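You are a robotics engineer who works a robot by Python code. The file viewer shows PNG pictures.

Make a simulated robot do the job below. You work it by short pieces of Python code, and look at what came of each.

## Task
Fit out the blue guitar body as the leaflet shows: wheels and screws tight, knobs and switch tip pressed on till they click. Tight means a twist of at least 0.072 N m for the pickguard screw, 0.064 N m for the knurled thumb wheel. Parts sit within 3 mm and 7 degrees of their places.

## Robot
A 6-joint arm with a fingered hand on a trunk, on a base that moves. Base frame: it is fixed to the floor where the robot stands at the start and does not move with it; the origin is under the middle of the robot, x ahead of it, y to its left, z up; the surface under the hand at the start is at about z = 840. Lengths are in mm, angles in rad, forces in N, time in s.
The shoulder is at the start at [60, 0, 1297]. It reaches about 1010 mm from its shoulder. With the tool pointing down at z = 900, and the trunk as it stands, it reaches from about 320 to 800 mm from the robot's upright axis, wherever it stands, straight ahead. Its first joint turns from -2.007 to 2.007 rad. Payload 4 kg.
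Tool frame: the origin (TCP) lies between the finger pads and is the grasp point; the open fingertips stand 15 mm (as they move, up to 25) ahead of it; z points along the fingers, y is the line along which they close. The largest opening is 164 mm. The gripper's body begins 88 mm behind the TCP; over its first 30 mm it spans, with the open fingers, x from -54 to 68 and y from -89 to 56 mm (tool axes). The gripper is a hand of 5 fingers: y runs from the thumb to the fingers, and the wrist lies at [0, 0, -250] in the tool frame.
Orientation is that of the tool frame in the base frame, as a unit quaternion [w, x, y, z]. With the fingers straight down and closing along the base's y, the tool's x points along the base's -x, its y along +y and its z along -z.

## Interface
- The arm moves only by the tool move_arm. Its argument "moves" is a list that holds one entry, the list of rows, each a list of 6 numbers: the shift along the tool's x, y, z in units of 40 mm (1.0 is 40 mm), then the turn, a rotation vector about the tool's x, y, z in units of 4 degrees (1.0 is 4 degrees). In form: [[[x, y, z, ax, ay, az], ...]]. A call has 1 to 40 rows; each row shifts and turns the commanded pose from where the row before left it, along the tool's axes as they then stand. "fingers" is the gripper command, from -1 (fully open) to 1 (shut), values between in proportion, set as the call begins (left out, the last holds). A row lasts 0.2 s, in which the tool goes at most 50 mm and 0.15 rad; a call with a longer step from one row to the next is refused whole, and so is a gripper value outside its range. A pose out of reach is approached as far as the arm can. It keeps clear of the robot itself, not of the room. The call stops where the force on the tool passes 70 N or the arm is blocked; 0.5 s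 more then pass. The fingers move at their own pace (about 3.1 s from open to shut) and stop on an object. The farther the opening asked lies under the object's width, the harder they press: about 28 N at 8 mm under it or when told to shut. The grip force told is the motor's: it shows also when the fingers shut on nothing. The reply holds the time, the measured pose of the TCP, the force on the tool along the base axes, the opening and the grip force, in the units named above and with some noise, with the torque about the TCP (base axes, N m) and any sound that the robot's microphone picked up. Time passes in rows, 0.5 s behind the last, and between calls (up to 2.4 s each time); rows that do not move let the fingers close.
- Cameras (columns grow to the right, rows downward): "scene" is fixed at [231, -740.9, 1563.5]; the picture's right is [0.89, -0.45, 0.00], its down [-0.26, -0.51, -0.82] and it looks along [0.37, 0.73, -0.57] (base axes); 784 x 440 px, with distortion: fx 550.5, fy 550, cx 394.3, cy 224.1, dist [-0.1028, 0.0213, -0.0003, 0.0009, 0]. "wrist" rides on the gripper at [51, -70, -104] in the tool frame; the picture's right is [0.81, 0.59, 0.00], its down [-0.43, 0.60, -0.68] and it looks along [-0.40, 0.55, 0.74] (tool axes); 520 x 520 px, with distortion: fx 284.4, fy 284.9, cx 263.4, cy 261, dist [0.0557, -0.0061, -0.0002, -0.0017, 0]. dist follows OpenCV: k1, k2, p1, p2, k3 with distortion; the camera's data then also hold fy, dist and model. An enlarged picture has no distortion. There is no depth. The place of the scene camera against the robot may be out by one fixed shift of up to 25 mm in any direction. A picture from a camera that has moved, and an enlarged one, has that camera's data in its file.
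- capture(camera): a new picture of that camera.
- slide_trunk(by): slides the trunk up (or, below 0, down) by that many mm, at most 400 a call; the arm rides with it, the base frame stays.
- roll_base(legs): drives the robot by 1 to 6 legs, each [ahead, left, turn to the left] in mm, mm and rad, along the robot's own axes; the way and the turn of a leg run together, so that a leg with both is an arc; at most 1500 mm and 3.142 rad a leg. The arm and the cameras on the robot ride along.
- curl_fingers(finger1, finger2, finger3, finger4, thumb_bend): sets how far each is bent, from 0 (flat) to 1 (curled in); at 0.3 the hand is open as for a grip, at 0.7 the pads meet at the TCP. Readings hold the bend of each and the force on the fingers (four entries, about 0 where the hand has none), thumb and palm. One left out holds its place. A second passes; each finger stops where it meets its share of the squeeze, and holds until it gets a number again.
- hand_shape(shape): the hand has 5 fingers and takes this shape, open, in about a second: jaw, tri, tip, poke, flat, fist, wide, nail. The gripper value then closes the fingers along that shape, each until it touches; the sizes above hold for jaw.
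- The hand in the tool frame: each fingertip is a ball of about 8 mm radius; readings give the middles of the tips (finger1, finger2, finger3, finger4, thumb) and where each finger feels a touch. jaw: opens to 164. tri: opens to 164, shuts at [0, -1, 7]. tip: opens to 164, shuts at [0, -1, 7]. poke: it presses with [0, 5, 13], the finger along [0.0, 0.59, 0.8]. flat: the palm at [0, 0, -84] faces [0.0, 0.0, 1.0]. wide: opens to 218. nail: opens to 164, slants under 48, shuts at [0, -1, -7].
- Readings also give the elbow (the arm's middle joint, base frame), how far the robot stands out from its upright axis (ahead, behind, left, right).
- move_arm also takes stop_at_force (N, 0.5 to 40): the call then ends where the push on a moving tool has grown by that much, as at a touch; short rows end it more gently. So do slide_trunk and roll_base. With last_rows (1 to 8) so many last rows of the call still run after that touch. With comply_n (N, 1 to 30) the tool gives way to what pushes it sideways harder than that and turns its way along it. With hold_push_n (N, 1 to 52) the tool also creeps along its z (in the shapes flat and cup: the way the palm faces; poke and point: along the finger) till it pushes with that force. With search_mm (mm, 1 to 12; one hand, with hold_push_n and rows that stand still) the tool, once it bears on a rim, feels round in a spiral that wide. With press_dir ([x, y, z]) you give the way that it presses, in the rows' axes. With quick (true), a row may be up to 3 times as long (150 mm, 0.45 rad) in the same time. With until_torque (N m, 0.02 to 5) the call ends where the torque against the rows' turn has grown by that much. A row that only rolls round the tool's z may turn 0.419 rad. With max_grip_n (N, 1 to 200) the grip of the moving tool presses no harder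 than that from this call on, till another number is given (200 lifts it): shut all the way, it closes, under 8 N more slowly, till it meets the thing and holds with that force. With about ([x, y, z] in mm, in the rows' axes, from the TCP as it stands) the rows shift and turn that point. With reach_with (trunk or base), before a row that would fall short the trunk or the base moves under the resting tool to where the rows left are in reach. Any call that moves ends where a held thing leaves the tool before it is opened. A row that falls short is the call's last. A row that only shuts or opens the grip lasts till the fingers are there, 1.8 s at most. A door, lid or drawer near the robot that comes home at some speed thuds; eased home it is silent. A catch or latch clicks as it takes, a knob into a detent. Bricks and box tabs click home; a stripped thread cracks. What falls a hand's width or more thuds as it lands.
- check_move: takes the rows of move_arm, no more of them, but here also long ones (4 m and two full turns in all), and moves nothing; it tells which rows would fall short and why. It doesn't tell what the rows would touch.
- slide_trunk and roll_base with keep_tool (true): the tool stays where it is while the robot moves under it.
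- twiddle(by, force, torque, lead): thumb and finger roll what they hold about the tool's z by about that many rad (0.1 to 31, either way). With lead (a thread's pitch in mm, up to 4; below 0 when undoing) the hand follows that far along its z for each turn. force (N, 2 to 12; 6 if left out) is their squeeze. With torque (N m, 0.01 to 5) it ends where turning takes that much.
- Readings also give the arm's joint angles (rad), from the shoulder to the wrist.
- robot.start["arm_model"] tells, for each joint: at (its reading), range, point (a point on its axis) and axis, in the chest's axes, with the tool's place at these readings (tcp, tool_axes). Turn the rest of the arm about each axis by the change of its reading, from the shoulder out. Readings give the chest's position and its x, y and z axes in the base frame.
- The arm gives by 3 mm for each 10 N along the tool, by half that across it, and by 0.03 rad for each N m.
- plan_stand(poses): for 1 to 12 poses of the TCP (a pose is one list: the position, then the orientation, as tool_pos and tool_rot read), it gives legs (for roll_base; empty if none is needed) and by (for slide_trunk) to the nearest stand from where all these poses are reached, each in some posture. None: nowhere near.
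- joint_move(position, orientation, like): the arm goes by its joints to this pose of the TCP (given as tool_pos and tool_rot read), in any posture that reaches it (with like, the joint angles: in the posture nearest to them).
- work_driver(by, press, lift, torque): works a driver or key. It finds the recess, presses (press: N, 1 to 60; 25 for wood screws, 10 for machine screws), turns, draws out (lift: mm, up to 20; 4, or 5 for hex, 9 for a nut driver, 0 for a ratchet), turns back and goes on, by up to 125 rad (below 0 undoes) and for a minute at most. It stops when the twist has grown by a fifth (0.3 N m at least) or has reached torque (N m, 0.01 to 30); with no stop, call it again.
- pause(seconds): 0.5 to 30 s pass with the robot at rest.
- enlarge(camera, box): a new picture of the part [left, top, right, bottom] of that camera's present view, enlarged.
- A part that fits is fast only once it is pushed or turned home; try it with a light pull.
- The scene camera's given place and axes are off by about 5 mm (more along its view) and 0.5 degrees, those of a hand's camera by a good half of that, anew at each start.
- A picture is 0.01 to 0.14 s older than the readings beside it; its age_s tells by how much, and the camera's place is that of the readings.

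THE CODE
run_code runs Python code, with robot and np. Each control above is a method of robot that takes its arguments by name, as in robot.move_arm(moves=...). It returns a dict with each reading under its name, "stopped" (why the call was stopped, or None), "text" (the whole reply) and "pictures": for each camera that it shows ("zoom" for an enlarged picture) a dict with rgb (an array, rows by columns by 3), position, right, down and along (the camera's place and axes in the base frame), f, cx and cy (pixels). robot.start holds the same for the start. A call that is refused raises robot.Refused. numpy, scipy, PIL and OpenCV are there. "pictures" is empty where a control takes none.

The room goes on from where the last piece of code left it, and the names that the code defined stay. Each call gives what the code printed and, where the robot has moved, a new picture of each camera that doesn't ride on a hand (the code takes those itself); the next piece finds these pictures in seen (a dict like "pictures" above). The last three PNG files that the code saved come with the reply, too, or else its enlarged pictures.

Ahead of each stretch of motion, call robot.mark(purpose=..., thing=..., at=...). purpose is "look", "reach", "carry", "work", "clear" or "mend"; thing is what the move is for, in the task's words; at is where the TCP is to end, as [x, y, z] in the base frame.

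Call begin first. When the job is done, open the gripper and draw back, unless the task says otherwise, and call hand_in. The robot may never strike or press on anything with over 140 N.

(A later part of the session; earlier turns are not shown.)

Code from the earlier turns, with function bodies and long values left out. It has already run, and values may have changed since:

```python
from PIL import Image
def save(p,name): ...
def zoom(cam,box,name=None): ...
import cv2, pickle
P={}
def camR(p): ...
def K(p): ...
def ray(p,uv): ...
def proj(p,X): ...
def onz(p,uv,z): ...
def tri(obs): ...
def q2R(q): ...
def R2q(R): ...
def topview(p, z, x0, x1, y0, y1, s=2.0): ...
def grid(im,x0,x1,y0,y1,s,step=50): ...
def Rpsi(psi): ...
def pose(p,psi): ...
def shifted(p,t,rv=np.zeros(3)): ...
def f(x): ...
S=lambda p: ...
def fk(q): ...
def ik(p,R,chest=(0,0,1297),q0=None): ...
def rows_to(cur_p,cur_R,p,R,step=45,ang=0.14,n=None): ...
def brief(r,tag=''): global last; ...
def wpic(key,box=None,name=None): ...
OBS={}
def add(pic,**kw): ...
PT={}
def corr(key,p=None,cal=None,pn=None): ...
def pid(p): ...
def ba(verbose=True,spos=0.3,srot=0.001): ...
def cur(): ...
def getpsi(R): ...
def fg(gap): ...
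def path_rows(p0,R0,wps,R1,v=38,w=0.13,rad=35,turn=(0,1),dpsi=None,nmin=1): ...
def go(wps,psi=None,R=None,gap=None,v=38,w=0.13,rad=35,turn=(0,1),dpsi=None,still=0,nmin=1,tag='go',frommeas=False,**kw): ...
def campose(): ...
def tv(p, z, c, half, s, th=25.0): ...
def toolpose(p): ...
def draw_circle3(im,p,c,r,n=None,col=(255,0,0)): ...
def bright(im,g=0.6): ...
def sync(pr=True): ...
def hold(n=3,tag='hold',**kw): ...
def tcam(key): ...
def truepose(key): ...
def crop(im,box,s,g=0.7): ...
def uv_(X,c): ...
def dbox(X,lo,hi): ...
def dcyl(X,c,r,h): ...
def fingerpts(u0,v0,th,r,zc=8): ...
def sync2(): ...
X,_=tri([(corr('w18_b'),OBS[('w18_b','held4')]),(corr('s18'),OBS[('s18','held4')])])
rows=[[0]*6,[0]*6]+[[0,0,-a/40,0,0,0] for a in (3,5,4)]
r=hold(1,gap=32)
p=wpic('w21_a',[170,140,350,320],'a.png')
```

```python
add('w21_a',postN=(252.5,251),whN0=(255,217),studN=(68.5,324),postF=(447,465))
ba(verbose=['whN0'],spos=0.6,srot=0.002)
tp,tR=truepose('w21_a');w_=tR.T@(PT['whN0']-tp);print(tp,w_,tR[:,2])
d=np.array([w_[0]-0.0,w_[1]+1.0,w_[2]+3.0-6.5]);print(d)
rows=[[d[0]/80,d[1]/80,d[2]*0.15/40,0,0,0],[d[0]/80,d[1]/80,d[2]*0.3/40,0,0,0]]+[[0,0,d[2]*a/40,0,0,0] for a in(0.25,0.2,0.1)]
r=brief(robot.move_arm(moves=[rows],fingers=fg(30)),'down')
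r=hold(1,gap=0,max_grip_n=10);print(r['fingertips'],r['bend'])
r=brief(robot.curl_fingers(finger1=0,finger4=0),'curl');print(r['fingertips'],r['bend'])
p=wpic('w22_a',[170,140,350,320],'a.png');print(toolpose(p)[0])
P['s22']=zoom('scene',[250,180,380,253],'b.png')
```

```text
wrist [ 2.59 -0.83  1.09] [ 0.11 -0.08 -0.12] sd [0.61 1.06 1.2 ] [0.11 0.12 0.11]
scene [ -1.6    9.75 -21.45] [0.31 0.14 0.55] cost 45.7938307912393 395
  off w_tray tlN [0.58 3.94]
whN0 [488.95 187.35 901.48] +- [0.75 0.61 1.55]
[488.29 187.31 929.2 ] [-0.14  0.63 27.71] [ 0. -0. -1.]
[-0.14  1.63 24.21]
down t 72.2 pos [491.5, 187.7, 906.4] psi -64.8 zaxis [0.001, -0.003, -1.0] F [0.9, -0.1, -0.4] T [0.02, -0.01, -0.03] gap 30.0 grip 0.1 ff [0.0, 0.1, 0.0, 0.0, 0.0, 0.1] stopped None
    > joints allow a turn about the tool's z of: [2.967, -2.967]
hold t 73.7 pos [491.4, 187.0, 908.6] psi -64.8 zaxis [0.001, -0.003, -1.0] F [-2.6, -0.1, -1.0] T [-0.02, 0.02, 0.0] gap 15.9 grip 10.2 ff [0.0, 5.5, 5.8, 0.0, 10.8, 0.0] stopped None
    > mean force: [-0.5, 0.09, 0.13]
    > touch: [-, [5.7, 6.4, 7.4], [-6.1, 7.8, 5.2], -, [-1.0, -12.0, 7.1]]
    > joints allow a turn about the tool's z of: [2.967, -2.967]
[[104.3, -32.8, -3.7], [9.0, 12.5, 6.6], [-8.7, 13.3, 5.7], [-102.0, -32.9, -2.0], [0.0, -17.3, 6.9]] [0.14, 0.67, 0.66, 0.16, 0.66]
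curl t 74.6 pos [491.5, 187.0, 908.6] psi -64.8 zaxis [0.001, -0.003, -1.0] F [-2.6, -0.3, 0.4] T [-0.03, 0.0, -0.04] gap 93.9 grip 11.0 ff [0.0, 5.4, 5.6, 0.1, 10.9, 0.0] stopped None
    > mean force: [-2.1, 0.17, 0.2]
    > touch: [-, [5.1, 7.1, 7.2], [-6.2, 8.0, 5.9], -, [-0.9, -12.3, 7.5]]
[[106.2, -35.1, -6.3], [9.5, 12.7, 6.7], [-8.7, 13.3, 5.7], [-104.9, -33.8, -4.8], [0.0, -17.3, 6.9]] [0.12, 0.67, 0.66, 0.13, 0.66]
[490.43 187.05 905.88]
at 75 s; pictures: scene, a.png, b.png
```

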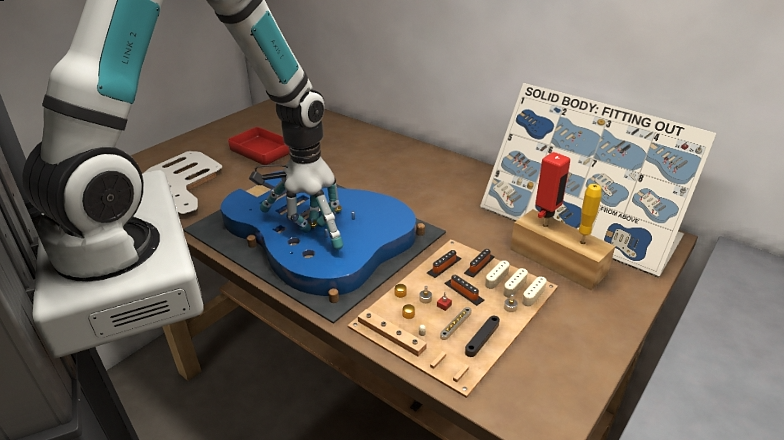

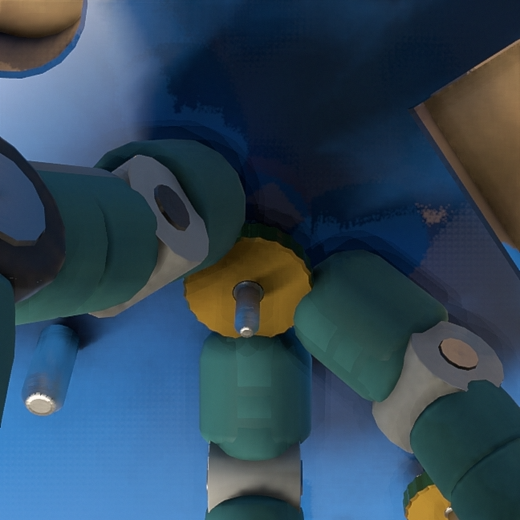

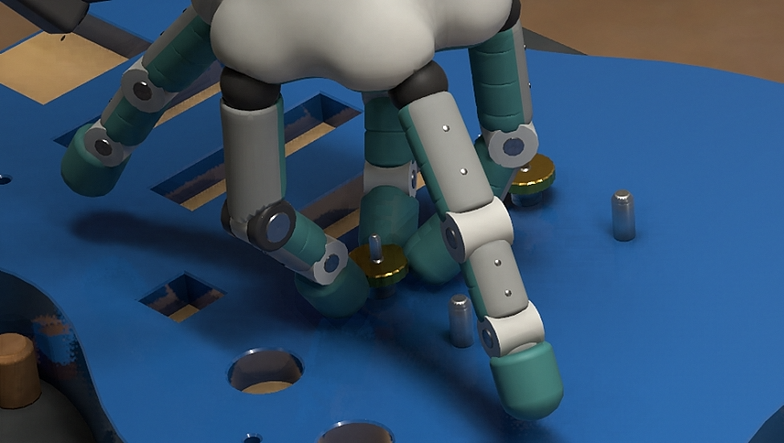

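```python
def roll(deg,step=0.25,tag='roll',shift=(0,0,0),**kw):
    a=np.radians(deg);n=int(np.ceil(abs(a)/step))
    if 'gap' in kw: kw['fingers']=fg(kw.pop('gap'))
    pre=kw.pop('pre',[])
    rows=pre+[[0,0,0,0,0,deg/n/4]]*n
    r=brief(robot.move_arm(moves=[rows],**kw),tag);print('    bend',r['bend'],'q7',r['joint angles'][6]);return r
def wheel_height(post,box):
    p=zoom('scene',box);return p
robot.mark(purpose='work',thing='second knurled thumb wheel',at=[488.9,187.3,906])
Rn=cur()[1];d=Rn.T@np.array([-1.2,0,-0.3])
r=roll(160,pre=[[d[0]/40,d[1]/40,d[2]/40,0,0,0]],until_torque=0.09)
p=wpic('w23_a',[170,140,350,320],'a.png');print(toolpose(p)[0])
P['s23']=zoom('scene',[250,180,380,253],'b.png')
```

```text
roll t 77.7 pos [490.2, 186.7, 906.8] psi 135.1 zaxis [-0.005, -0.002, -1.0] F [-0.8, -0.2, -1.0] T [-0.02, -0.02, 0.05] gap 94.0 grip 10.7 ff [0.0, 6.7, 5.7, 0.0, 8.6, 0.1] stopped None
    > touch: [-, [6.4, 9.2, 6.2], [-5.2, 9.9, 6.3], -, [-0.4, -10.1, 6.2]]
    > joints allow a turn about the tool's z of: [0.175, -5.76]
    bend [0.11, 0.66, 0.66, 0.12, 0.66] q7 2.857
[489.17 188.19 905.31]
at 78 s; pictures: scene, a.png, b.png
```

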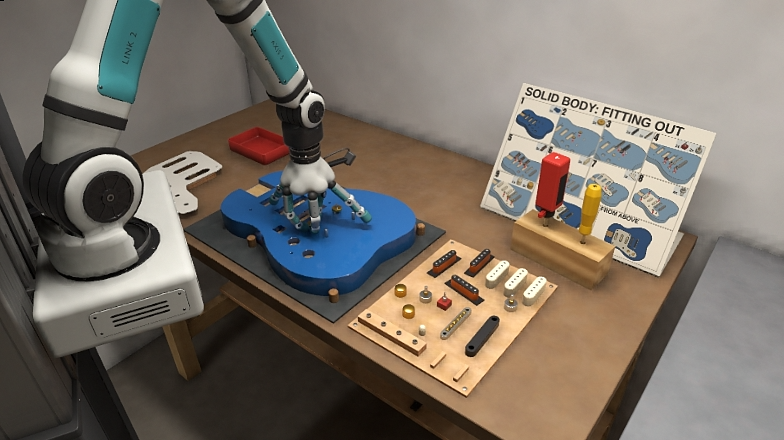

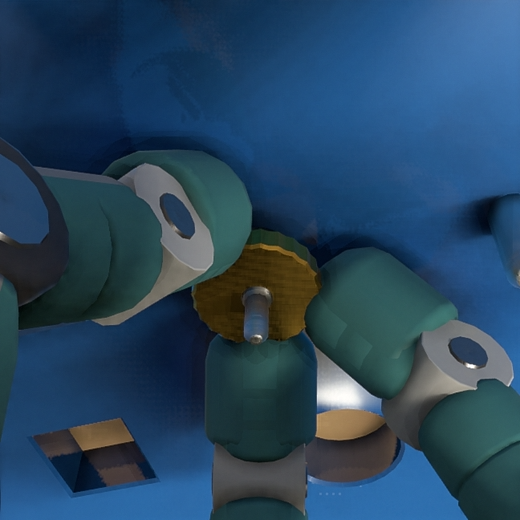

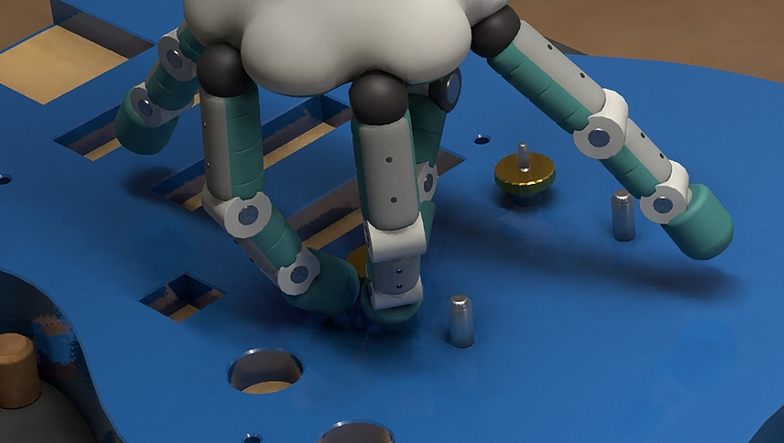

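```python
wpic('w23',name='a.png')
wpic('w23_b',[170,250,320,350],'b.png')
add('w23_a',postN=(256.5,340))
robot.mark(purpose='work',thing='second knurled thumb wheel',at=[488.9,187.3,906])
Z=[[0.]*6]
r=roll(-325,step=0.41,gap=28,pre=Z,tag='back')
wpic('w24');wpic('w24_a',[170,140,350,320]);print(toolpose(P['w24'])[0])
r=roll(325,step=0.25,gap=0,max_grip_n=11,pre=Z,until_torque=0.09)
p=wpic('w25_a',[170,140,350,320],'c.png');print(toolpose(p)[0])
```

```text
back t 82.1 pos [488.7, 186.0, 906.9] psi 100.6 zaxis [-0.004, 0.001, -1.0] F [0.2, -0.3, -0.9] T [-0.01, 0.03, -0.01] gap 29.0 grip 0.0 ff [0.1, 0.0, 0.1, 0.0, 0.0, 0.1] stopped None
    > joints allow a turn about the tool's z of: [5.76, -0.175]
    bend [0.0, 0.63, 0.63, 0.0, 0.63] q7 -2.826
[489.55 189.03 906.45]
roll t 87.9 pos [488.6, 185.5, 906.6] psi 134.8 zaxis [-0.002, 0.001, -1.0] F [1.2, -2.0, -0.3] T [-0.01, 0.02, 0.03] gap 18.4 grip 10.8 ff [0.1, 7.1, 5.4, 0.0, 7.7, 0.0] stopped None
    > touch: [-, [5.7, 8.7, 6.5], [-5.1, 8.9, 6.2], -, [-0.2, -9.6, 5.8]]
    > joints allow a turn about the tool's z of: [0.175, -5.76]
    bend [0.24, 0.66, 0.66, 0.2, 0.65] q7 2.866
[490.02 188.69 905.45]
at 88 s; pictures: scene, a.png, b.png, c.png
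```

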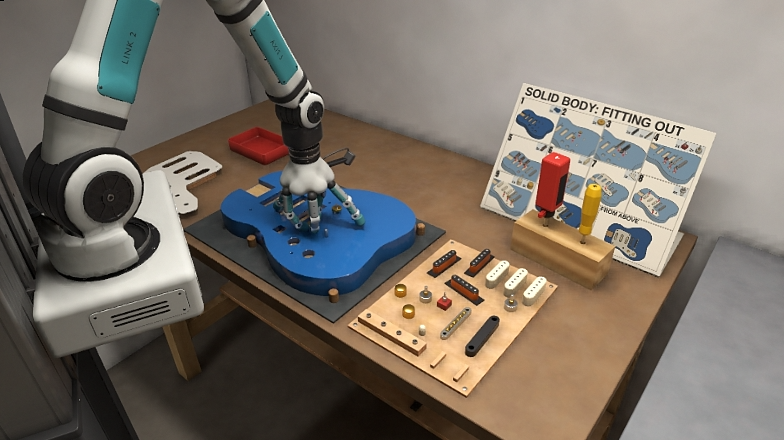

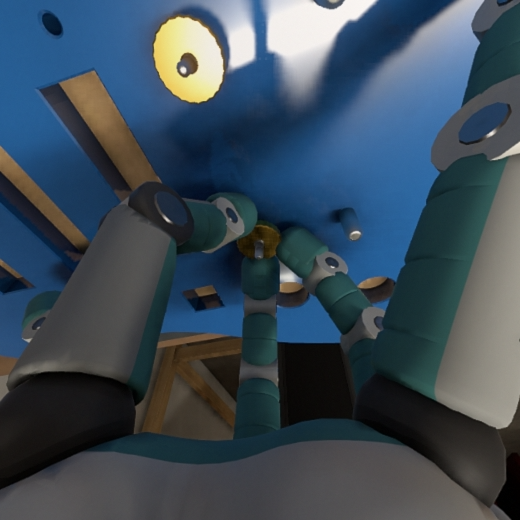

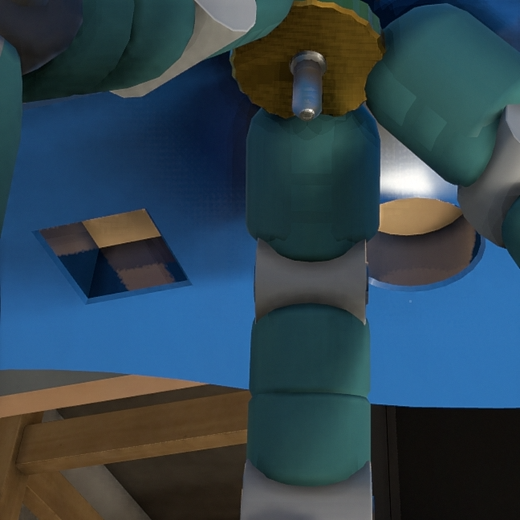

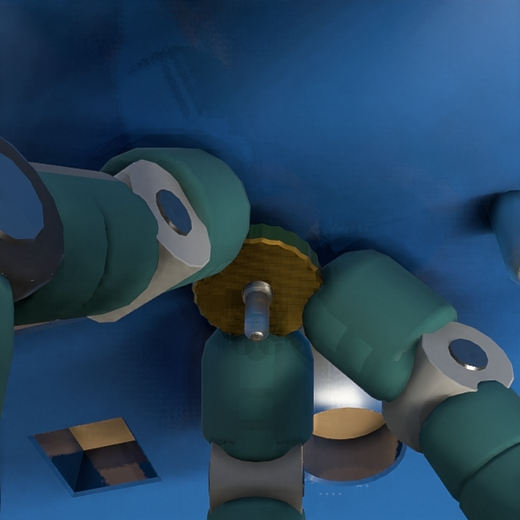

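```python
add('w25_a',postN=(258,335.5))
r=roll(-325,step=0.41,gap=28,pre=Z,tag='back')
r=brief(robot.curl_fingers(finger1=0,finger2=0.72,finger3=0.72,finger4=0,thumb_bend=0.72),'pinch');print(r['fingertips'],r['bend'])
r=roll(325,step=0.15,until_torque=0.09)
p=wpic('w26_a',[170,140,350,320],'c.png');print(toolpose(p)[0])
```

```text
back t 92.3 pos [489.0, 185.6, 907.2] psi 100.3 zaxis [0.003, 0.003, -1.0] F [0.7, -0.5, -0.4] T [0.01, 0.03, 0.01] gap 28.2 grip 0.0 ff [0.0, 0.1, 0.1, 0.0, 0.0, 0.0] stopped None
    > joints allow a turn about the tool's z of: [5.76, -0.175]
    bend [0.09, 0.63, 0.63, 0.08, 0.63] q7 -2.817
pinch t 93.6 pos [490.7, 186.9, 909.3] psi 100.3 zaxis [0.003, 0.003, -1.0] F [2.1, 0.2, 4.9] T [-0.04, -0.05, -0.04] gap 104.1 grip 5.0 ff [0.0, 1.9, 1.5, 0.1, 5.7, 0.1] stopped None
    > mean force: [1.36, -0.05, 1.66]
    > touch: [-, [6.3, 8.5, 9.2], [-5.1, 9.4, 9.2], -, [-0.9, -10.1, 10.1]]
[[115.7, -37.9, -12.9], [10.6, 14.7, 9.4], [-11.1, 13.8, 8.5], [-108.0, -34.4, -7.3], [0.1, -16.4, 9.8]] [0.0, 0.64, 0.65, 0.09, 0.7]
roll t 101.6 pos [492.2, 190.1, 908.9] psi 135.6 zaxis [0.002, 0.004, -1.0] F [5.5, 4.3, 4.1] T [-0.09, -0.03, 0.07] gap 104.2 grip 11.4 ff [0.0, 9.6, 2.1, 0.0, 10.9, 0.0] stopped None
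    > touch: [-, [9.4, 13.8, 16.6], [-6.9, 9.9, 8.6], -, [-0.8, -7.2, 7.7]]
    > joints allow a turn about the tool's z of: [0.175, -5.76]
    bend [0.0, 0.63, 0.64, 0.08, 0.69] q7 2.85
[491.66 190.53 907.56]
at 102 s; pictures: scene, c.png
```

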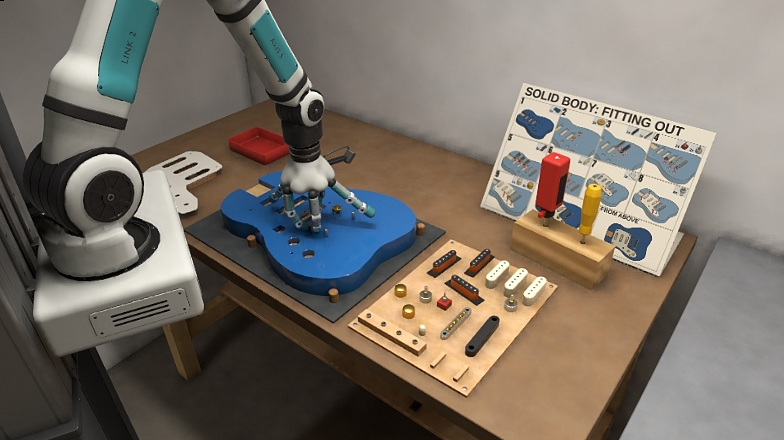

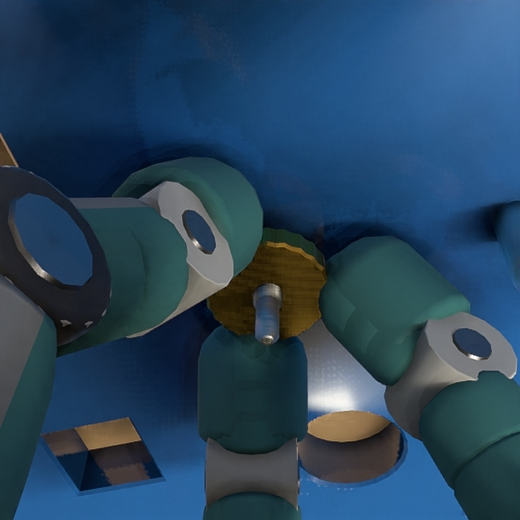

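```python
r=roll(-325,step=0.41,gap=28,pre=Z+Z,tag='back')
p=wpic('w27_a',[215,205,302,292],'a.png');print(toolpose(p)[0],r['fingertips'])
P['s27']=zoom('scene',[250,180,380,253]);Image.fromarray(bright(P['s27']['rgb'][130:330,300:600],0.7)).resize((1050,700),Image.BICUBIC).save('b.png')
```

```text
back t 105.4 pos [489.5, 188.2, 906.4] psi 100.4 zaxis [0.001, 0.002, -1.0] F [-0.4, 0.4, 0.3] T [-0.02, 0.0, -0.03] gap 29.2 grip 0.0 ff [0.1, 0.0, 0.0, 0.0, 0.0, 0.1] stopped None
    > joints allow a turn about the tool's z of: [5.76, -0.175]
    bend [0.0, 0.63, 0.63, 0.0, 0.63] q7 -2.82
[489.98 188.02 905.68] [[113.3, -37.4, -10.6], [12.4, 17.2, 6.4], [-12.9, 18.2, 5.6], [-113.1, -37.0, -10.8], [0.1, -21.6, 5.4]]
at 105 s; pictures: scene, a.png, b.png
```

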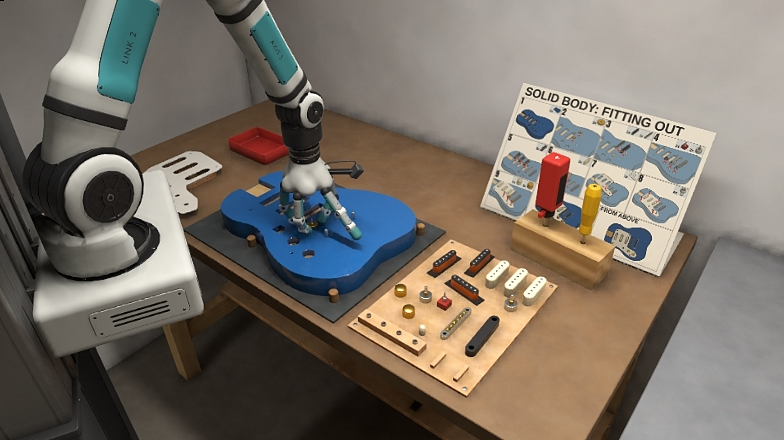

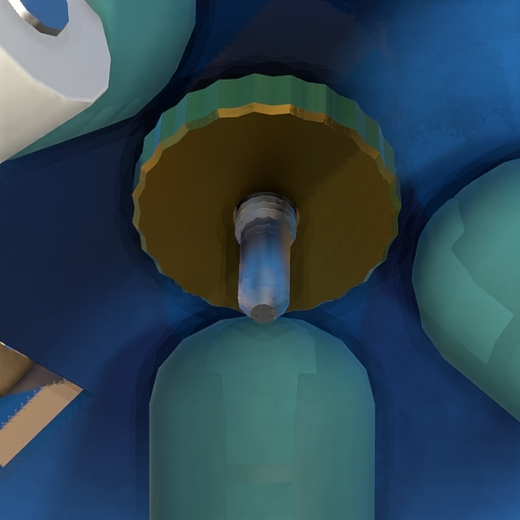

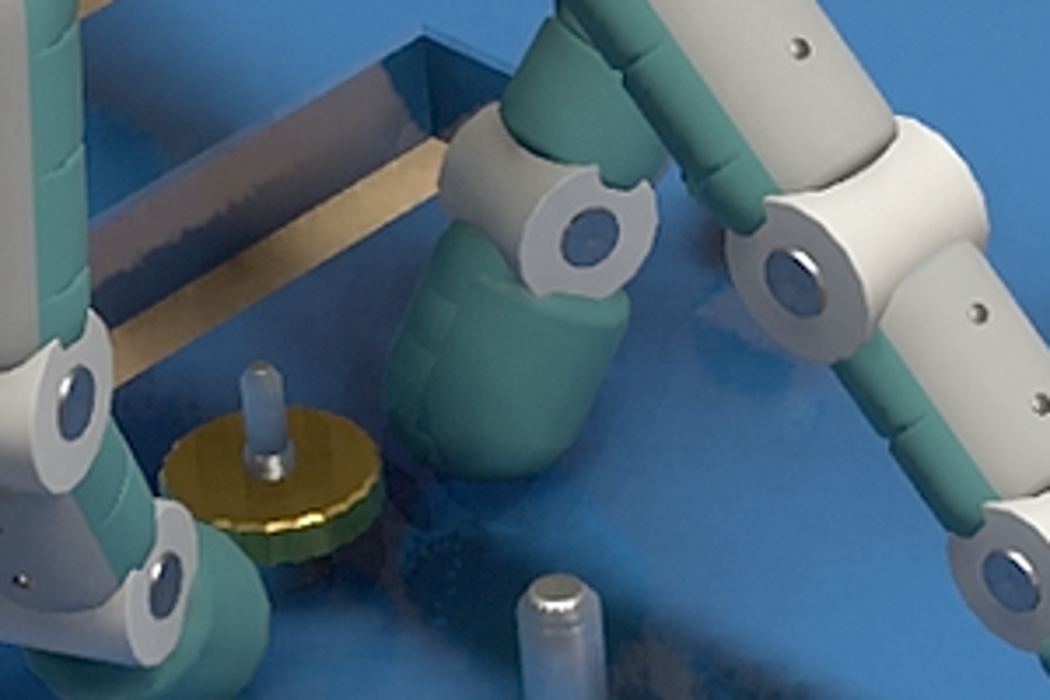

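```python
add('w27_a',postN=(264,312))
def pinch(cap=11):
    r=hold(1,gap=0,max_grip_n=cap,tag='pinch')
    r=brief(robot.curl_fingers(finger1=0,finger4=0),'flat');print('    ',r['fingertips'],r['bend']);return r
pinch()
r=roll(300,step=0.14,until_torque=0.09)
p=wpic('w28_a',[215,205,302,292],'a.png');print(toolpose(p)[0])
```

```text
pinch t 106.5 pos [489.1, 188.1, 906.5] psi 100.2 zaxis [0.003, 0.003, -1.0] F [-1.3, -0.1, 0.1] T [-0.01, 0.0, 0.03] gap 16.0 grip 7.4 ff [0.0, 4.9, 3.7, 0.0, 5.9, 0.0] stopped None
    > mean force: [-0.51, -0.2, 0.54]
    > touch: [-, [6.2, 10.1, 7.1], [-5.0, 7.2, 7.3], -, [1.1, -10.9, 6.3]]
    > joints allow a turn about the tool's z of: [5.76, -0.175]
flat t 107.5 pos [489.3, 188.1, 906.4] psi 100.3 zaxis [0.003, 0.003, -1.0] F [-1.3, -0.4, 0.4] T [-0.03, 0.01, 0.0] gap 96.0 grip 7.4 ff [0.0, 5.5, 3.6, 0.1, 6.5, 0.0] stopped None
    > mean force: [-0.92, -0.29, -0.03]
    > touch: [-, [6.1, 9.4, 7.7], [-6.3, 8.7, 6.1], -, [0.6, -10.6, 6.3]]
     [[108.2, -34.6, -7.1], [9.7, 12.6, 7.2], [-8.5, 12.9, 4.9], [-111.4, -35.9, -10.0], [0.0, -15.7, 5.9]] [0.09, 0.65, 0.66, 0.01, 0.66]
roll t 115.4 pos [489.6, 188.5, 906.4] psi 160.3 zaxis [-0.004, 0.001, -1.0] F [-2.4, -4.2, -0.2] T [-0.05, 0.02, 0.06] gap 96.9 grip 7.8 ff [0.0, 6.4, 4.9, 0.1, 5.6, 0.0] stopped None
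    > touch: [-, [6.9, 9.2, 7.5], [-6.4, 8.7, 7.4], -, [1.1, -10.7, 5.3]]
    > joints allow a turn about the tool's z of: [0.524, -5.411]
    bend [0.09, 0.65, 0.66, 0.0, 0.66] q7 2.416
[491.16 189.69 903.94]
at 115 s; pictures: scene, a.png
```

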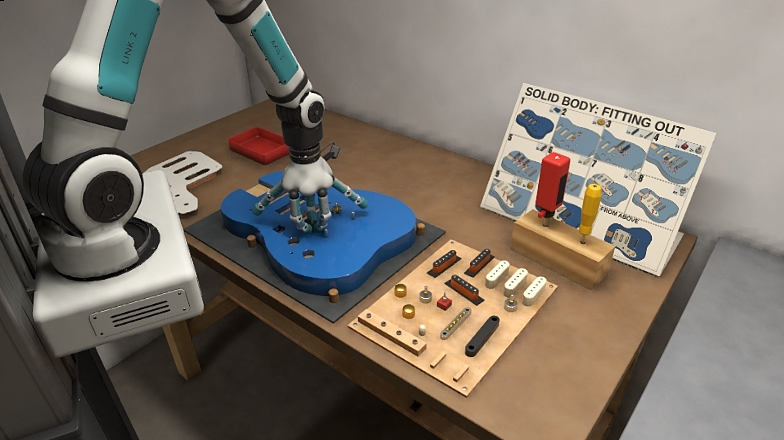

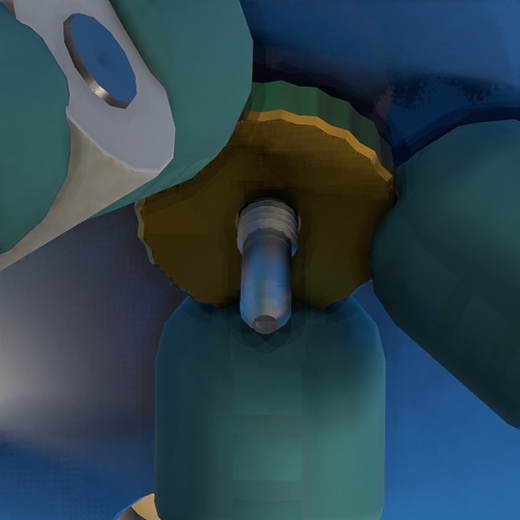

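```python
add('w28_a',postN=(265,323))
Rn=cur()[1];d=Rn.T@np.array([-0.8,-1.4,0])
r=roll(28,step=0.06,pre=[[d[0]/40,d[1]/40,0,0,0,0]],until_torque=0.07)
p=wpic('w29_a',[215,205,302,292],'a.png');print(toolpose(p)[0])
```

```text
roll t 118.4 pos [488.8, 185.7, 906.4] psi 132.5 zaxis [0.001, -0.003, -1.0] F [2.6, -0.2, 0.2] T [0.0, -0.03, 0.04] gap 96.9 grip 8.2 ff [0.0, 4.9, 3.8, 0.0, 7.6, 0.0] stopped None
    > touch: [-, [8.6, 6.7, 7.3], [-4.8, 7.9, 6.0], -, [-1.2, -10.4, 6.3]]
    > joints allow a turn about the tool's z of: [0.0, -5.934]
    bend [0.09, 0.66, 0.66, 0.0, 0.66] q7 2.915
[489.66 187.48 905.32]
at 118 s; pictures: scene, a.png
```

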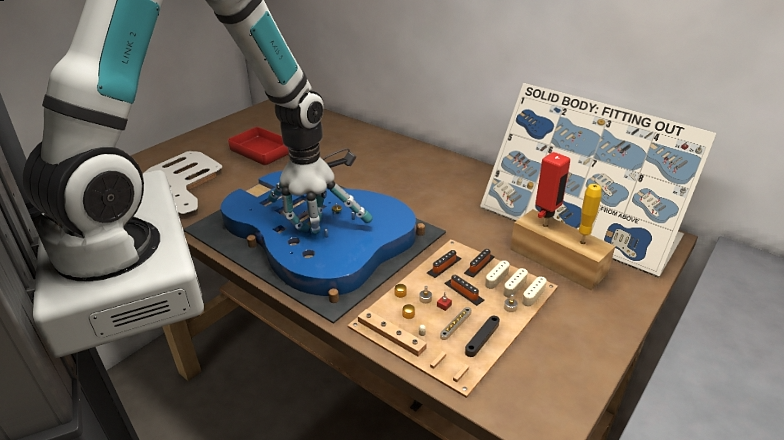

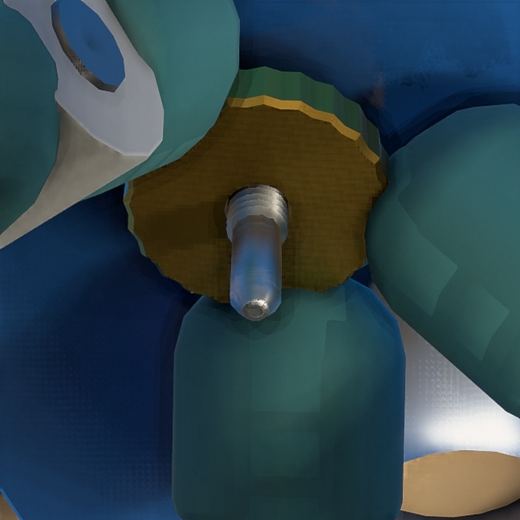

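```python
def face(key,hole,z=6.0):
    tc=tcam(key);c=onz(tc,hole,z);s=16;g=np.arange(-12*s,12*s)/s
    a,b=np.meshgrid(g,g);X=np.c_[c[0]+a.ravel(),c[1]+b.ravel(),np.full(a.size,z)]
    uv=proj(tc,X).astype(np.float32);im=cv2.remap(np.asarray(P[key]['rgb']),uv[:,0].reshape(a.shape),uv[:,1].reshape(a.shape),cv2.INTER_CUBIC)
    gr=im.astype(np.float32).mean(2);hp=cv2.GaussianBlur(gr,(0,0),1.0)/(cv2.GaussianBlur(gr,(0,0),7)+3)
    return np.vstack([bright(im,0.6),np.repeat(np.clip(128+(hp-np.median(hp))*900,0,255).astype(np.uint8)[...,None],3,2)])
Image.fromarray(np.hstack([face('w27_a',(266,217)),face('w28_a',(268,221)),face('w29_a',(257,207))])).save('a.png')
```

```text
at 118 s; pictures: a.png
```

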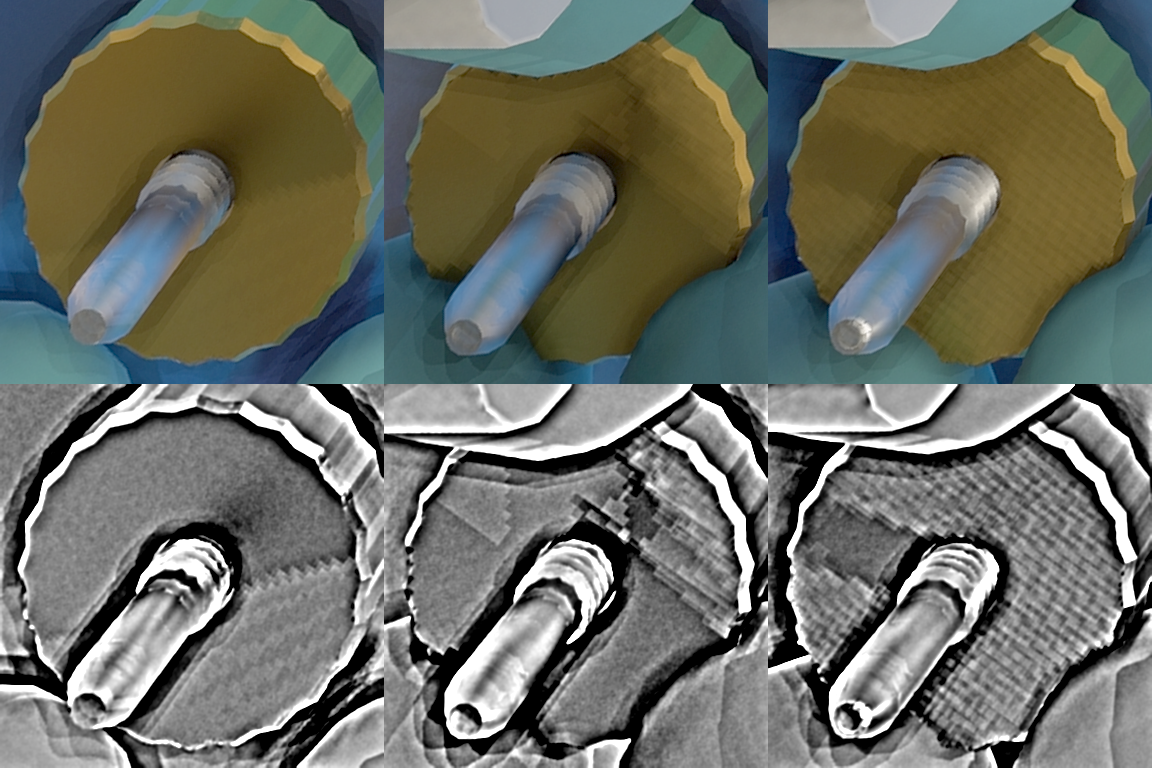

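```python
add('w29_a',postN=(256,309))
r=roll(-220,step=0.41,gap=28,pre=Z,tag='back')
p=wpic('w30_a',[215,205,302,292],'b.png');print(toolpose(p)[0])
pinch(12)
r=roll(215,step=0.11,until_torque=0.09)
p=wpic('w31_a',[215,205,302,292],'a.png');print(toolpose(p)[0])
```

```text
back t 121.9 pos [489.5, 186.2, 908.2] psi -7.3 zaxis [-0.0, -0.002, -1.0] F [0.4, -0.4, -0.1] T [-0.01, 0.0, 0.01] gap 28.9 grip 0.2 ff [0.0, 0.0, 0.0, 0.0, 0.1, 0.0] stopped None
    > joints allow a turn about the tool's z of: [3.84, -2.094]
    bend [0.0, 0.63, 0.64, 0.0, 0.63] q7 -0.937
[489.19 186.56 906.35]
pinch t 123.0 pos [489.3, 185.9, 908.1] psi -7.6 zaxis [0.0, 0.0, -1.0] F [0.5, 0.4, 0.6] T [-0.01, -0.02, -0.03] gap 18.2 grip 8.4 ff [0.0, 4.1, 4.6, 0.0, 7.4, 0.1] stopped None
    > mean force: [-0.04, -0.08, 0.22]
    > touch: [-, [7.2, 7.5, 7.0], [-7.3, 11.0, 6.6], -, [-2.0, -10.5, 7.3]]
    > joints allow a turn about the tool's z of: [3.84, -2.094]
flat t 123.9 pos [489.4, 185.9, 908.1] psi -7.6 zaxis [0.0, 0.0, -1.0] F [-0.5, -0.9, -0.4] T [0.02, -0.01, -0.04] gap 100.1 grip 8.4 ff [0.1, 4.1, 4.7, 0.0, 8.1, 0.1] stopped None
    > mean force: [-0.97, -0.41, -0.4]
    > touch: [-, [5.7, 8.5, 6.7], [-6.8, 10.0, 7.2], -, [-0.7, -9.9, 6.8]]
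     [[112.1, -37.0, -11.9], [8.4, 13.3, 6.8], [-10.3, 14.6, 6.0], [-111.2, -36.5, -10.7], [-0.1, -14.7, 6.1]] [0.0, 0.66, 0.65, 0.0, 0.66]
roll t 125.8 pos [489.9, 185.5, 907.5] psi -39.7 zaxis [-0.001, -0.004, -1.0] F [-0.2, -2.0, 1.2] T [0.0, -0.03, 0.14] gap 100.2 grip 9.7 ff [0.0, 5.1, 4.5, 0.1, 8.8, 0.0] stopped stopped in row 6: the torque grew by the amount asked; the commanded pose is now the measured one
    > touch: [-, [7.9, 8.3, 6.2], [-4.0, 11.2, 5.4], -, [0.8, -9.5, 6.7]]
    > joints allow a turn about the tool's z of: [3.316, -2.618]
    > stopped in row 6: the torque grew by the amount asked; the commanded pose is now the measured one
    bend [0.0, 0.66, 0.66, 0.0, 0.66] q7 -0.365
[487.05 184.95 905.96]
at 126 s; pictures: scene, b.png, a.png
```

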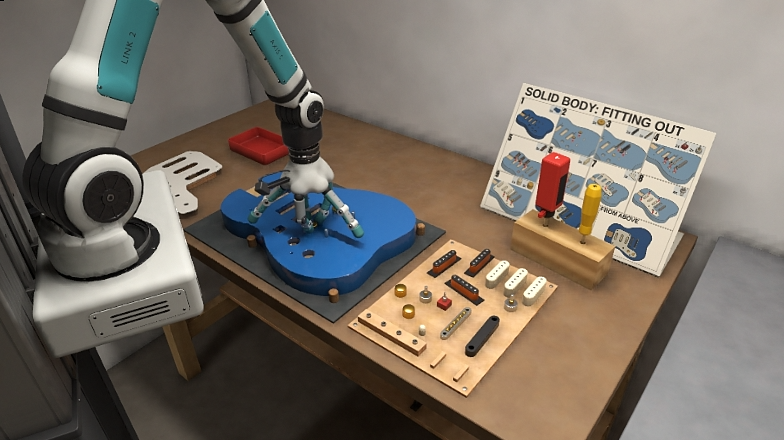

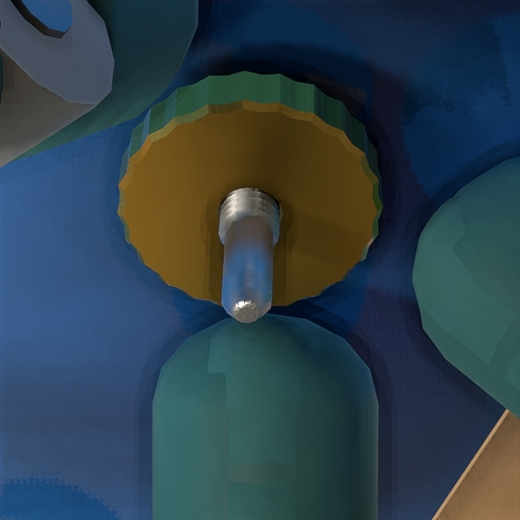

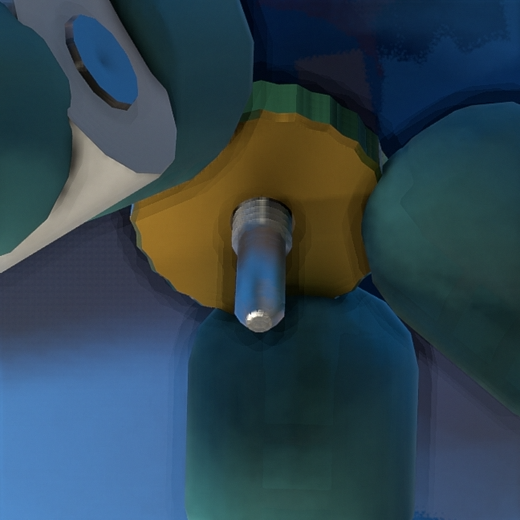

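```python
r=brief(robot.pause(seconds=0.5),'pause')
add('w30_a',postN=(246,311));add('w31_a',postN=(259,321))
ba(verbose=['postN','postF','studN','studF','h_FR'],spos=0.8,srot=0.003)
robot.mark(purpose='reach',thing='first knurled thumb wheel',at=[556,218.9,906])
r=hold(1,gap=30,tag='open')
c0,_=sync2();G=PT['postF']
r=go([[c0[0],c0[1],938],[G[0],G[1],938],[G[0],G[1],922]],psi=20,v=16,w=0.125,rad=14,turn=(0.15,0.9))
p=wpic('w32_a',[190,150,330,290],'a.png');print(toolpose(p)[0])
```

```text
pause t 126.3 pos [489.9, 185.5, 907.5] psi -39.7 zaxis [-0.001, -0.004, -1.0] F [-0.4, -1.3, 0.0] T [0.01, 0.01, 0.08] gap 100.2 grip 9.1 ff [0.1, 5.2, 4.4, 0.0, 8.9, 0.0] stopped None
    > mean force: [-0.71, -1.27, 0.54]
    > touch: [-, [8.1, 8.3, 5.2], [-4.5, 10.6, 5.8], -, [0.5, -10.0, 6.0]]
wrist [ 2.68 -0.65  1.29] [ 0.08 -0.07 -0.1 ] sd [0.41 1.03 1.16] [0.13 0.14 0.12]
scene [ -1.47  10.54 -22.11] [0.32 0.13 0.53] cost 44.987512776685975 451
  off w_tray tlN [0.61 3.99]
h_FR [556.1  264.04 888.76] +- [0.5  0.48 1.74]
postF [556.4  218.74 911.88] +- [0.4  0.34 1.54]
postN [489.45 187.11 911.82] +- [0.33 0.27 1.52]
studF [578.56 180.41 906.28] +- [0.49 0.77 1.51]
studN [504.52 145.82 906.27] +- [0.34 0.33 1.48]
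open t 127.6 pos [490.2, 185.8, 907.3] psi -39.9 zaxis [-0.002, -0.006, -1.0] F [0.5, 0.0, 0.2] T [0.01, -0.04, 0.01] gap 30.7 grip 0.0 ff [0.0, 0.0, 0.0, 0.1, 0.0, 0.0] stopped None
    > mean force: [-0.14, -0.42, 0.26]
    > joints allow a turn about the tool's z of: [3.316, -2.618]
go t 130.5 pos [556.5, 217.7, 922.6] psi 20.0 zaxis [-0.001, 0.004, -1.0] F [-0.1, 0.7, -0.4] T [0.01, -0.03, 0.01] gap 30.6 grip 0.1 ff [0.1, 0.1, 0.0, 0.0, 0.0, 0.0] stopped None
    > joints allow a turn about the tool's z of: [4.363, -1.571]
    err [ 0.1  -1.04  0.6 ]
[555.78 218.81 920.88]
at 131 s; pictures: scene, a.png
```

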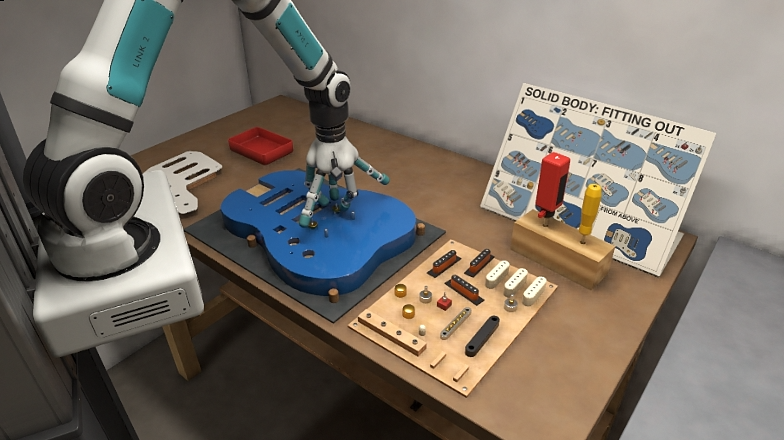

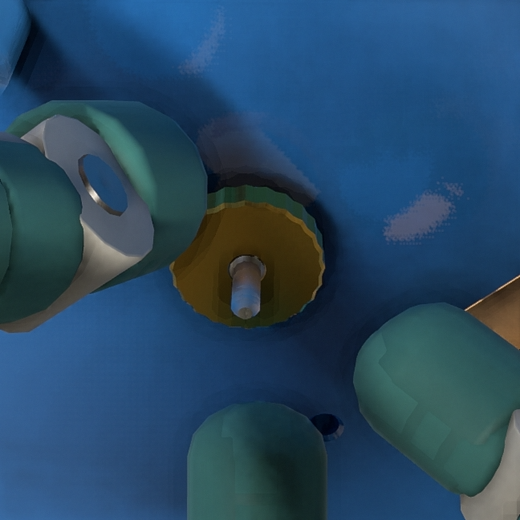

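```python
add('w32_a',postF=(244.5,313),h_FR=(327,428))
ba(verbose=['postF'],spos=0.8,srot=0.003)
tp,tR=truepose('w32_a');w_=tR.T@(PT['postF']-tp);print(tp,w_,tR[:,2])
d=np.array([w_[0],w_[1],tp[2]-905.3]);print(d)
robot.mark(purpose='work',thing='first knurled thumb wheel',at=[556.4,218.7,905.5])
rows=[[d[0]/80,d[1]/80,d[2]*0.2/40,0,0,0],[d[0]/80,d[1]/80,d[2]*0.35/40,0,0,0]]+[[0,0,d[2]*a/40,0,0,0] for a in(0.3,0.15)]
r=brief(robot.move_arm(moves=[rows]),'down')
pinch(12)
r=roll(245,step=0.28,until_torque=0.1)
p=wpic('w33_a',[215,205,302,292],'a.png');print(toolpose(p)[0])
wpic('w33',name='b.png')
```

```text
wrist [ 2.79 -0.61  1.28] [ 0.06 -0.12 -0.12] sd [0.4  1.01 1.15] [0.12 0.13 0.12]
scene [ -1.31  10.49 -22.31] [0.33 0.13 0.54] cost 46.38437649127096 461
  off w_tray tlN [0.61 3.98]
postF [556.45 218.69 911.97] +- [0.37 0.32 1.52]
[556.05 219.06 920.99] [-0.21 -0.53  9.02] [ 0.    0.01 -1.  ]
[-0.21 -0.53 15.69]
down t 131.7 pos [556.3, 218.2, 906.7] psi 20.0 zaxis [0.001, 0.004, -1.0] F [-0.3, 0.4, -0.4] T [-0.03, -0.01, -0.01] gap 30.6 grip 0.0 ff [0.0, 0.0, 0.0, 0.0, 0.2, 0.0] stopped None
    > joints allow a turn about the tool's z of: [4.363, -1.571]
pinch t 133.2 pos [556.5, 217.7, 906.7] psi 20.0 zaxis [0.001, 0.004, -1.0] F [-0.3, -1.2, -0.1] T [-0.01, -0.04, -0.02] gap 15.5 grip 8.6 ff [0.1, 4.2, 5.1, 0.0, 9.1, 0.0] stopped None
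    > mean force: [0.31, -0.62, 0.45]
    > touch: [-, [5.2, 8.9, 5.7], [-6.1, 9.0, 6.7], -, [0.2, -10.6, 6.8]]
    > joints allow a turn about the tool's z of: [4.363, -1.571]
flat t 134.2 pos [556.4, 217.8, 906.7] psi 20.0 zaxis [0.001, 0.004, -1.0] F [1.4, -2.6, -0.1] T [-0.04, -0.04, -0.02] gap 95.0 grip 8.8 ff [0.0, 4.0, 5.3, 0.0, 9.4, 0.1] stopped None
    > mean force: [1.23, -1.64, 0.23]
    > touch: [-, [4.6, 9.5, 5.9], [-6.3, 9.0, 7.1], -, [-0.2, -11.1, 7.0]]
     [[107.4, -34.5, -5.8], [10.3, 14.1, 6.3], [-9.4, 13.2, 7.1], [-106.1, -35.5, -5.4], [0.0, -15.9, 6.4]] [0.1, 0.66, 0.66, 0.11, 0.66]
roll t 137.8 pos [556.5, 218.4, 906.4] psi 135.0 zaxis [-0.004, 0.002, -1.0] F [2.9, -2.2, 0.3] T [0.0, -0.01, -0.01] gap 97.0 grip 9.2 ff [0.1, 5.9, 4.8, 0.0, 8.3, 0.1] stopped None
    > touch: [-, [7.7, 9.2, 6.8], [-4.6, 9.6, 6.8], -, [-0.6, -9.4, 6.7]]
    > joints allow a turn about the tool's z of: [0.175, -5.76]
    bend [0.09, 0.66, 0.66, 0.1, 0.66] q7 2.852
[556.65 220.65 906.38]
at 138 s; pictures: scene, a.png, b.png
```

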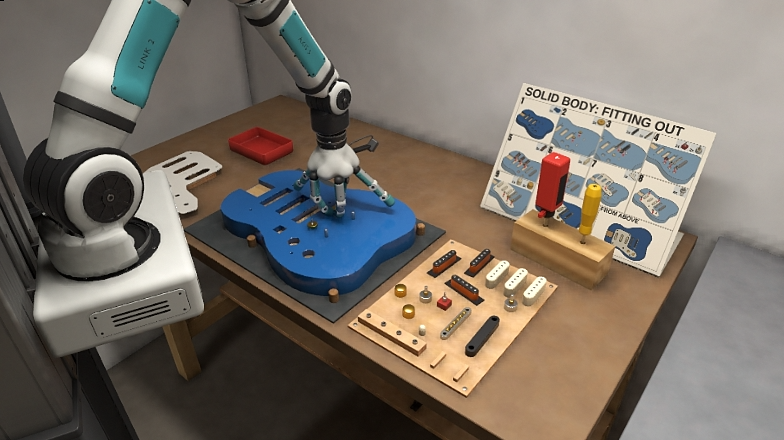

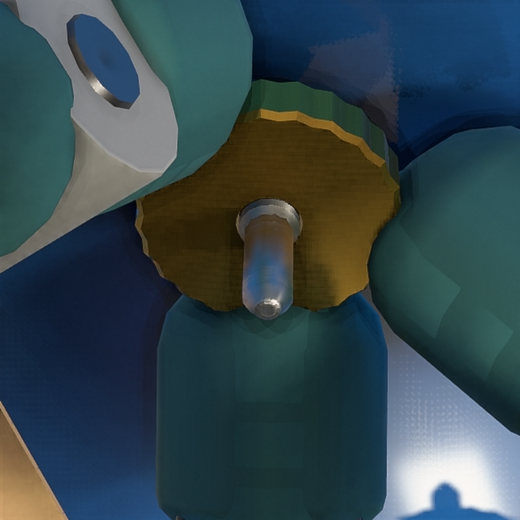

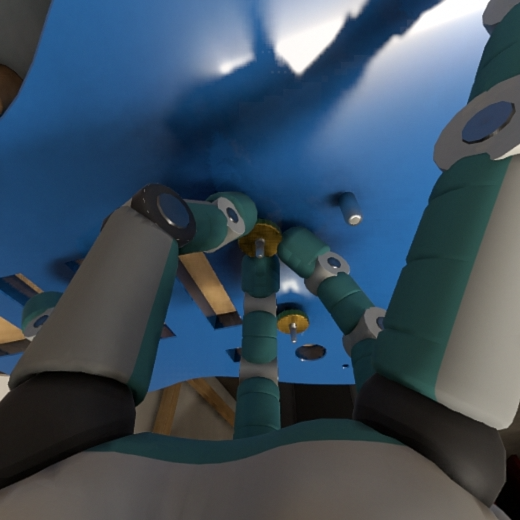

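```python
add('w33_a',postF=(267,307))
wpic('w33_b',[270,295,360,385]);wpic('w33_c',[310,180,397,267]);wpic('w33_d',[160,240,260,340])
for i in range(2):
    r=roll(-325,step=0.41,gap=28,pre=Z,tag='back')
    pinch(12)
    r=roll(325,step=0.28,until_torque=0.1)
    if r['stopped']: break
p=wpic('w34_a',[215,205,302,292],'a.png');print(toolpose(p)[0])
Image.fromarray(np.hstack([P['w33_b']['rgb'],P['w33_c']['rgb'],P['w33_d']['rgb']])).save('b.png')
```

```text
back t 142.2 pos [556.4, 218.3, 906.5] psi 100.4 zaxis [-0.0, 0.003, -1.0] F [-0.7, -0.7, 0.1] T [0.04, 0.02, 0.0] gap 27.1 grip 0.1 ff [0.0, 0.0, 0.1, 0.1, 0.0, 0.1] stopped None
    > joints allow a turn about the tool's z of: [5.76, -0.175]
    bend [0.09, 0.63, 0.63, 0.0, 0.63] q7 -2.834
pinch t 143.6 pos [558.7, 218.8, 906.5] psi 100.1 zaxis [-0.002, 0.004, -1.0] F [-0.5, 0.5, 0.0] T [-0.02, -0.01, 0.0] gap 16.4 grip 12.3 ff [0.0, 6.9, 6.9, 0.1, 11.2, 0.0] stopped None
    > mean force: [0.36, 0.14, 0.42]
    > touch: [-, [6.3, 9.2, 5.5], [-5.7, 9.9, 6.0], -, [0.2, -10.1, 6.0]]
    > joints allow a turn about the tool's z of: [5.76, -0.175]
flat t 144.6 pos [558.8, 218.8, 906.7] psi 100.1 zaxis [-0.0, 0.006, -1.0] F [0.7, 0.6, 0.1] T [0.0, -0.04, -0.01] gap 96.5 grip 12.5 ff [0.1, 6.5, 6.7, 0.0, 11.2, 0.0] stopped None
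    > mean force: [0.38, 0.2, 0.2]
    > touch: [-, [6.6, 9.3, 6.3], [-4.5, 9.2, 6.1], -, [-0.5, -10.5, 6.8]]
     [[108.1, -35.2, -7.0], [10.9, 13.0, 5.8], [-9.9, 12.4, 6.0], [-108.0, -34.3, -5.6], [-0.1, -15.1, 7.0]] [0.1, 0.66, 0.66, 0.1, 0.66]
roll t 149.2 pos [558.8, 219.0, 906.5] psi 134.8 zaxis [-0.001, 0.007, -1.0] F [0.3, 2.2, -0.2] T [0.02, 0.03, -0.02] gap 97.3 grip 11.4 ff [0.0, 6.0, 6.5, 0.0, 10.7, 0.0] stopped None
    > touch: [-, [7.2, 8.6, 6.7], [-6.4, 9.0, 6.9], -, [1.0, -9.3, 6.7]]
    > joints allow a turn about the tool's z of: [0.175, -5.76]
    bend [0.09, 0.66, 0.66, 0.09, 0.67] q7 2.847
back t 153.6 pos [558.2, 218.8, 906.5] psi 100.1 zaxis [-0.002, 0.001, -1.0] F [-1.2, -0.2, -0.5] T [-0.03, -0.02, -0.03] gap 28.7 grip 0.1 ff [0.0, 0.0, 0.1, 0.0, 0.1, 0.0] stopped None
    > joints allow a turn about the tool's z of: [5.76, -0.175]
    bend [0.0, 0.64, 0.63, 0.0, 0.63] q7 -2.826
pinch t 154.7 pos [558.8, 218.9, 906.4] psi 99.8 zaxis [-0.002, 0.001, -1.0] F [0.7, 0.2, 0.4] T [-0.02, -0.02, 0.01] gap 18.3 grip 8.5 ff [0.0, 3.9, 3.8, 0.0, 7.2, 0.0] stopped None
    > mean force: [0.29, 0.16, 0.38]
    > touch: [-, [7.1, 9.4, 6.0], [-5.6, 9.7, 5.3], -, [-1.7, -10.0, 6.0]]
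    > joints allow a turn about the tool's z of: [5.76, -0.175]
flat t 155.7 pos [558.7, 218.9, 906.5] psi 99.8 zaxis [-0.002, 0.001, -1.0] F [2.5, -0.4, 0.4] T [0.0, -0.02, -0.03] gap 96.9 grip 7.8 ff [0.0, 4.4, 4.0, 0.0, 8.3, 0.1] stopped None
    > mean force: [1.36, 0.44, 0.14]
    > touch: [-, [6.9, 8.8, 6.0], [-5.3, 10.2, 6.0], -, [-1.0, -9.6, 5.3]]
     [[108.8, -34.8, -7.5], [10.4, 14.1, 6.3], [-10.1, 12.5, 6.2], [-111.4, -35.4, -9.5], [-0.7, -16.5, 5.5]] [0.08, 0.66, 0.66, 0.07, 0.66]
roll t 160.2 pos [558.3, 219.1, 906.2] psi 134.6 zaxis [-0.0, 0.004, -1.0] F [1.2, -1.4, -0.4] T [0.0, -0.02, 0.05] gap 97.0 grip 8.3 ff [0.0, 5.5, 3.5, 0.0, 6.9, 0.1] stopped None
    > touch: [-, [8.1, 9.3, 5.9], [-5.3, 10.1, 5.6], -, [-0.3, -9.2, 5.7]]
    > joints allow a turn about the tool's z of: [0.175, -5.76]
    bend [0.08, 0.66, 0.66, 0.07, 0.66] q7 2.857
[556.59 219.75 905.18]
at 160 s; pictures: scene, a.png, b.png
```

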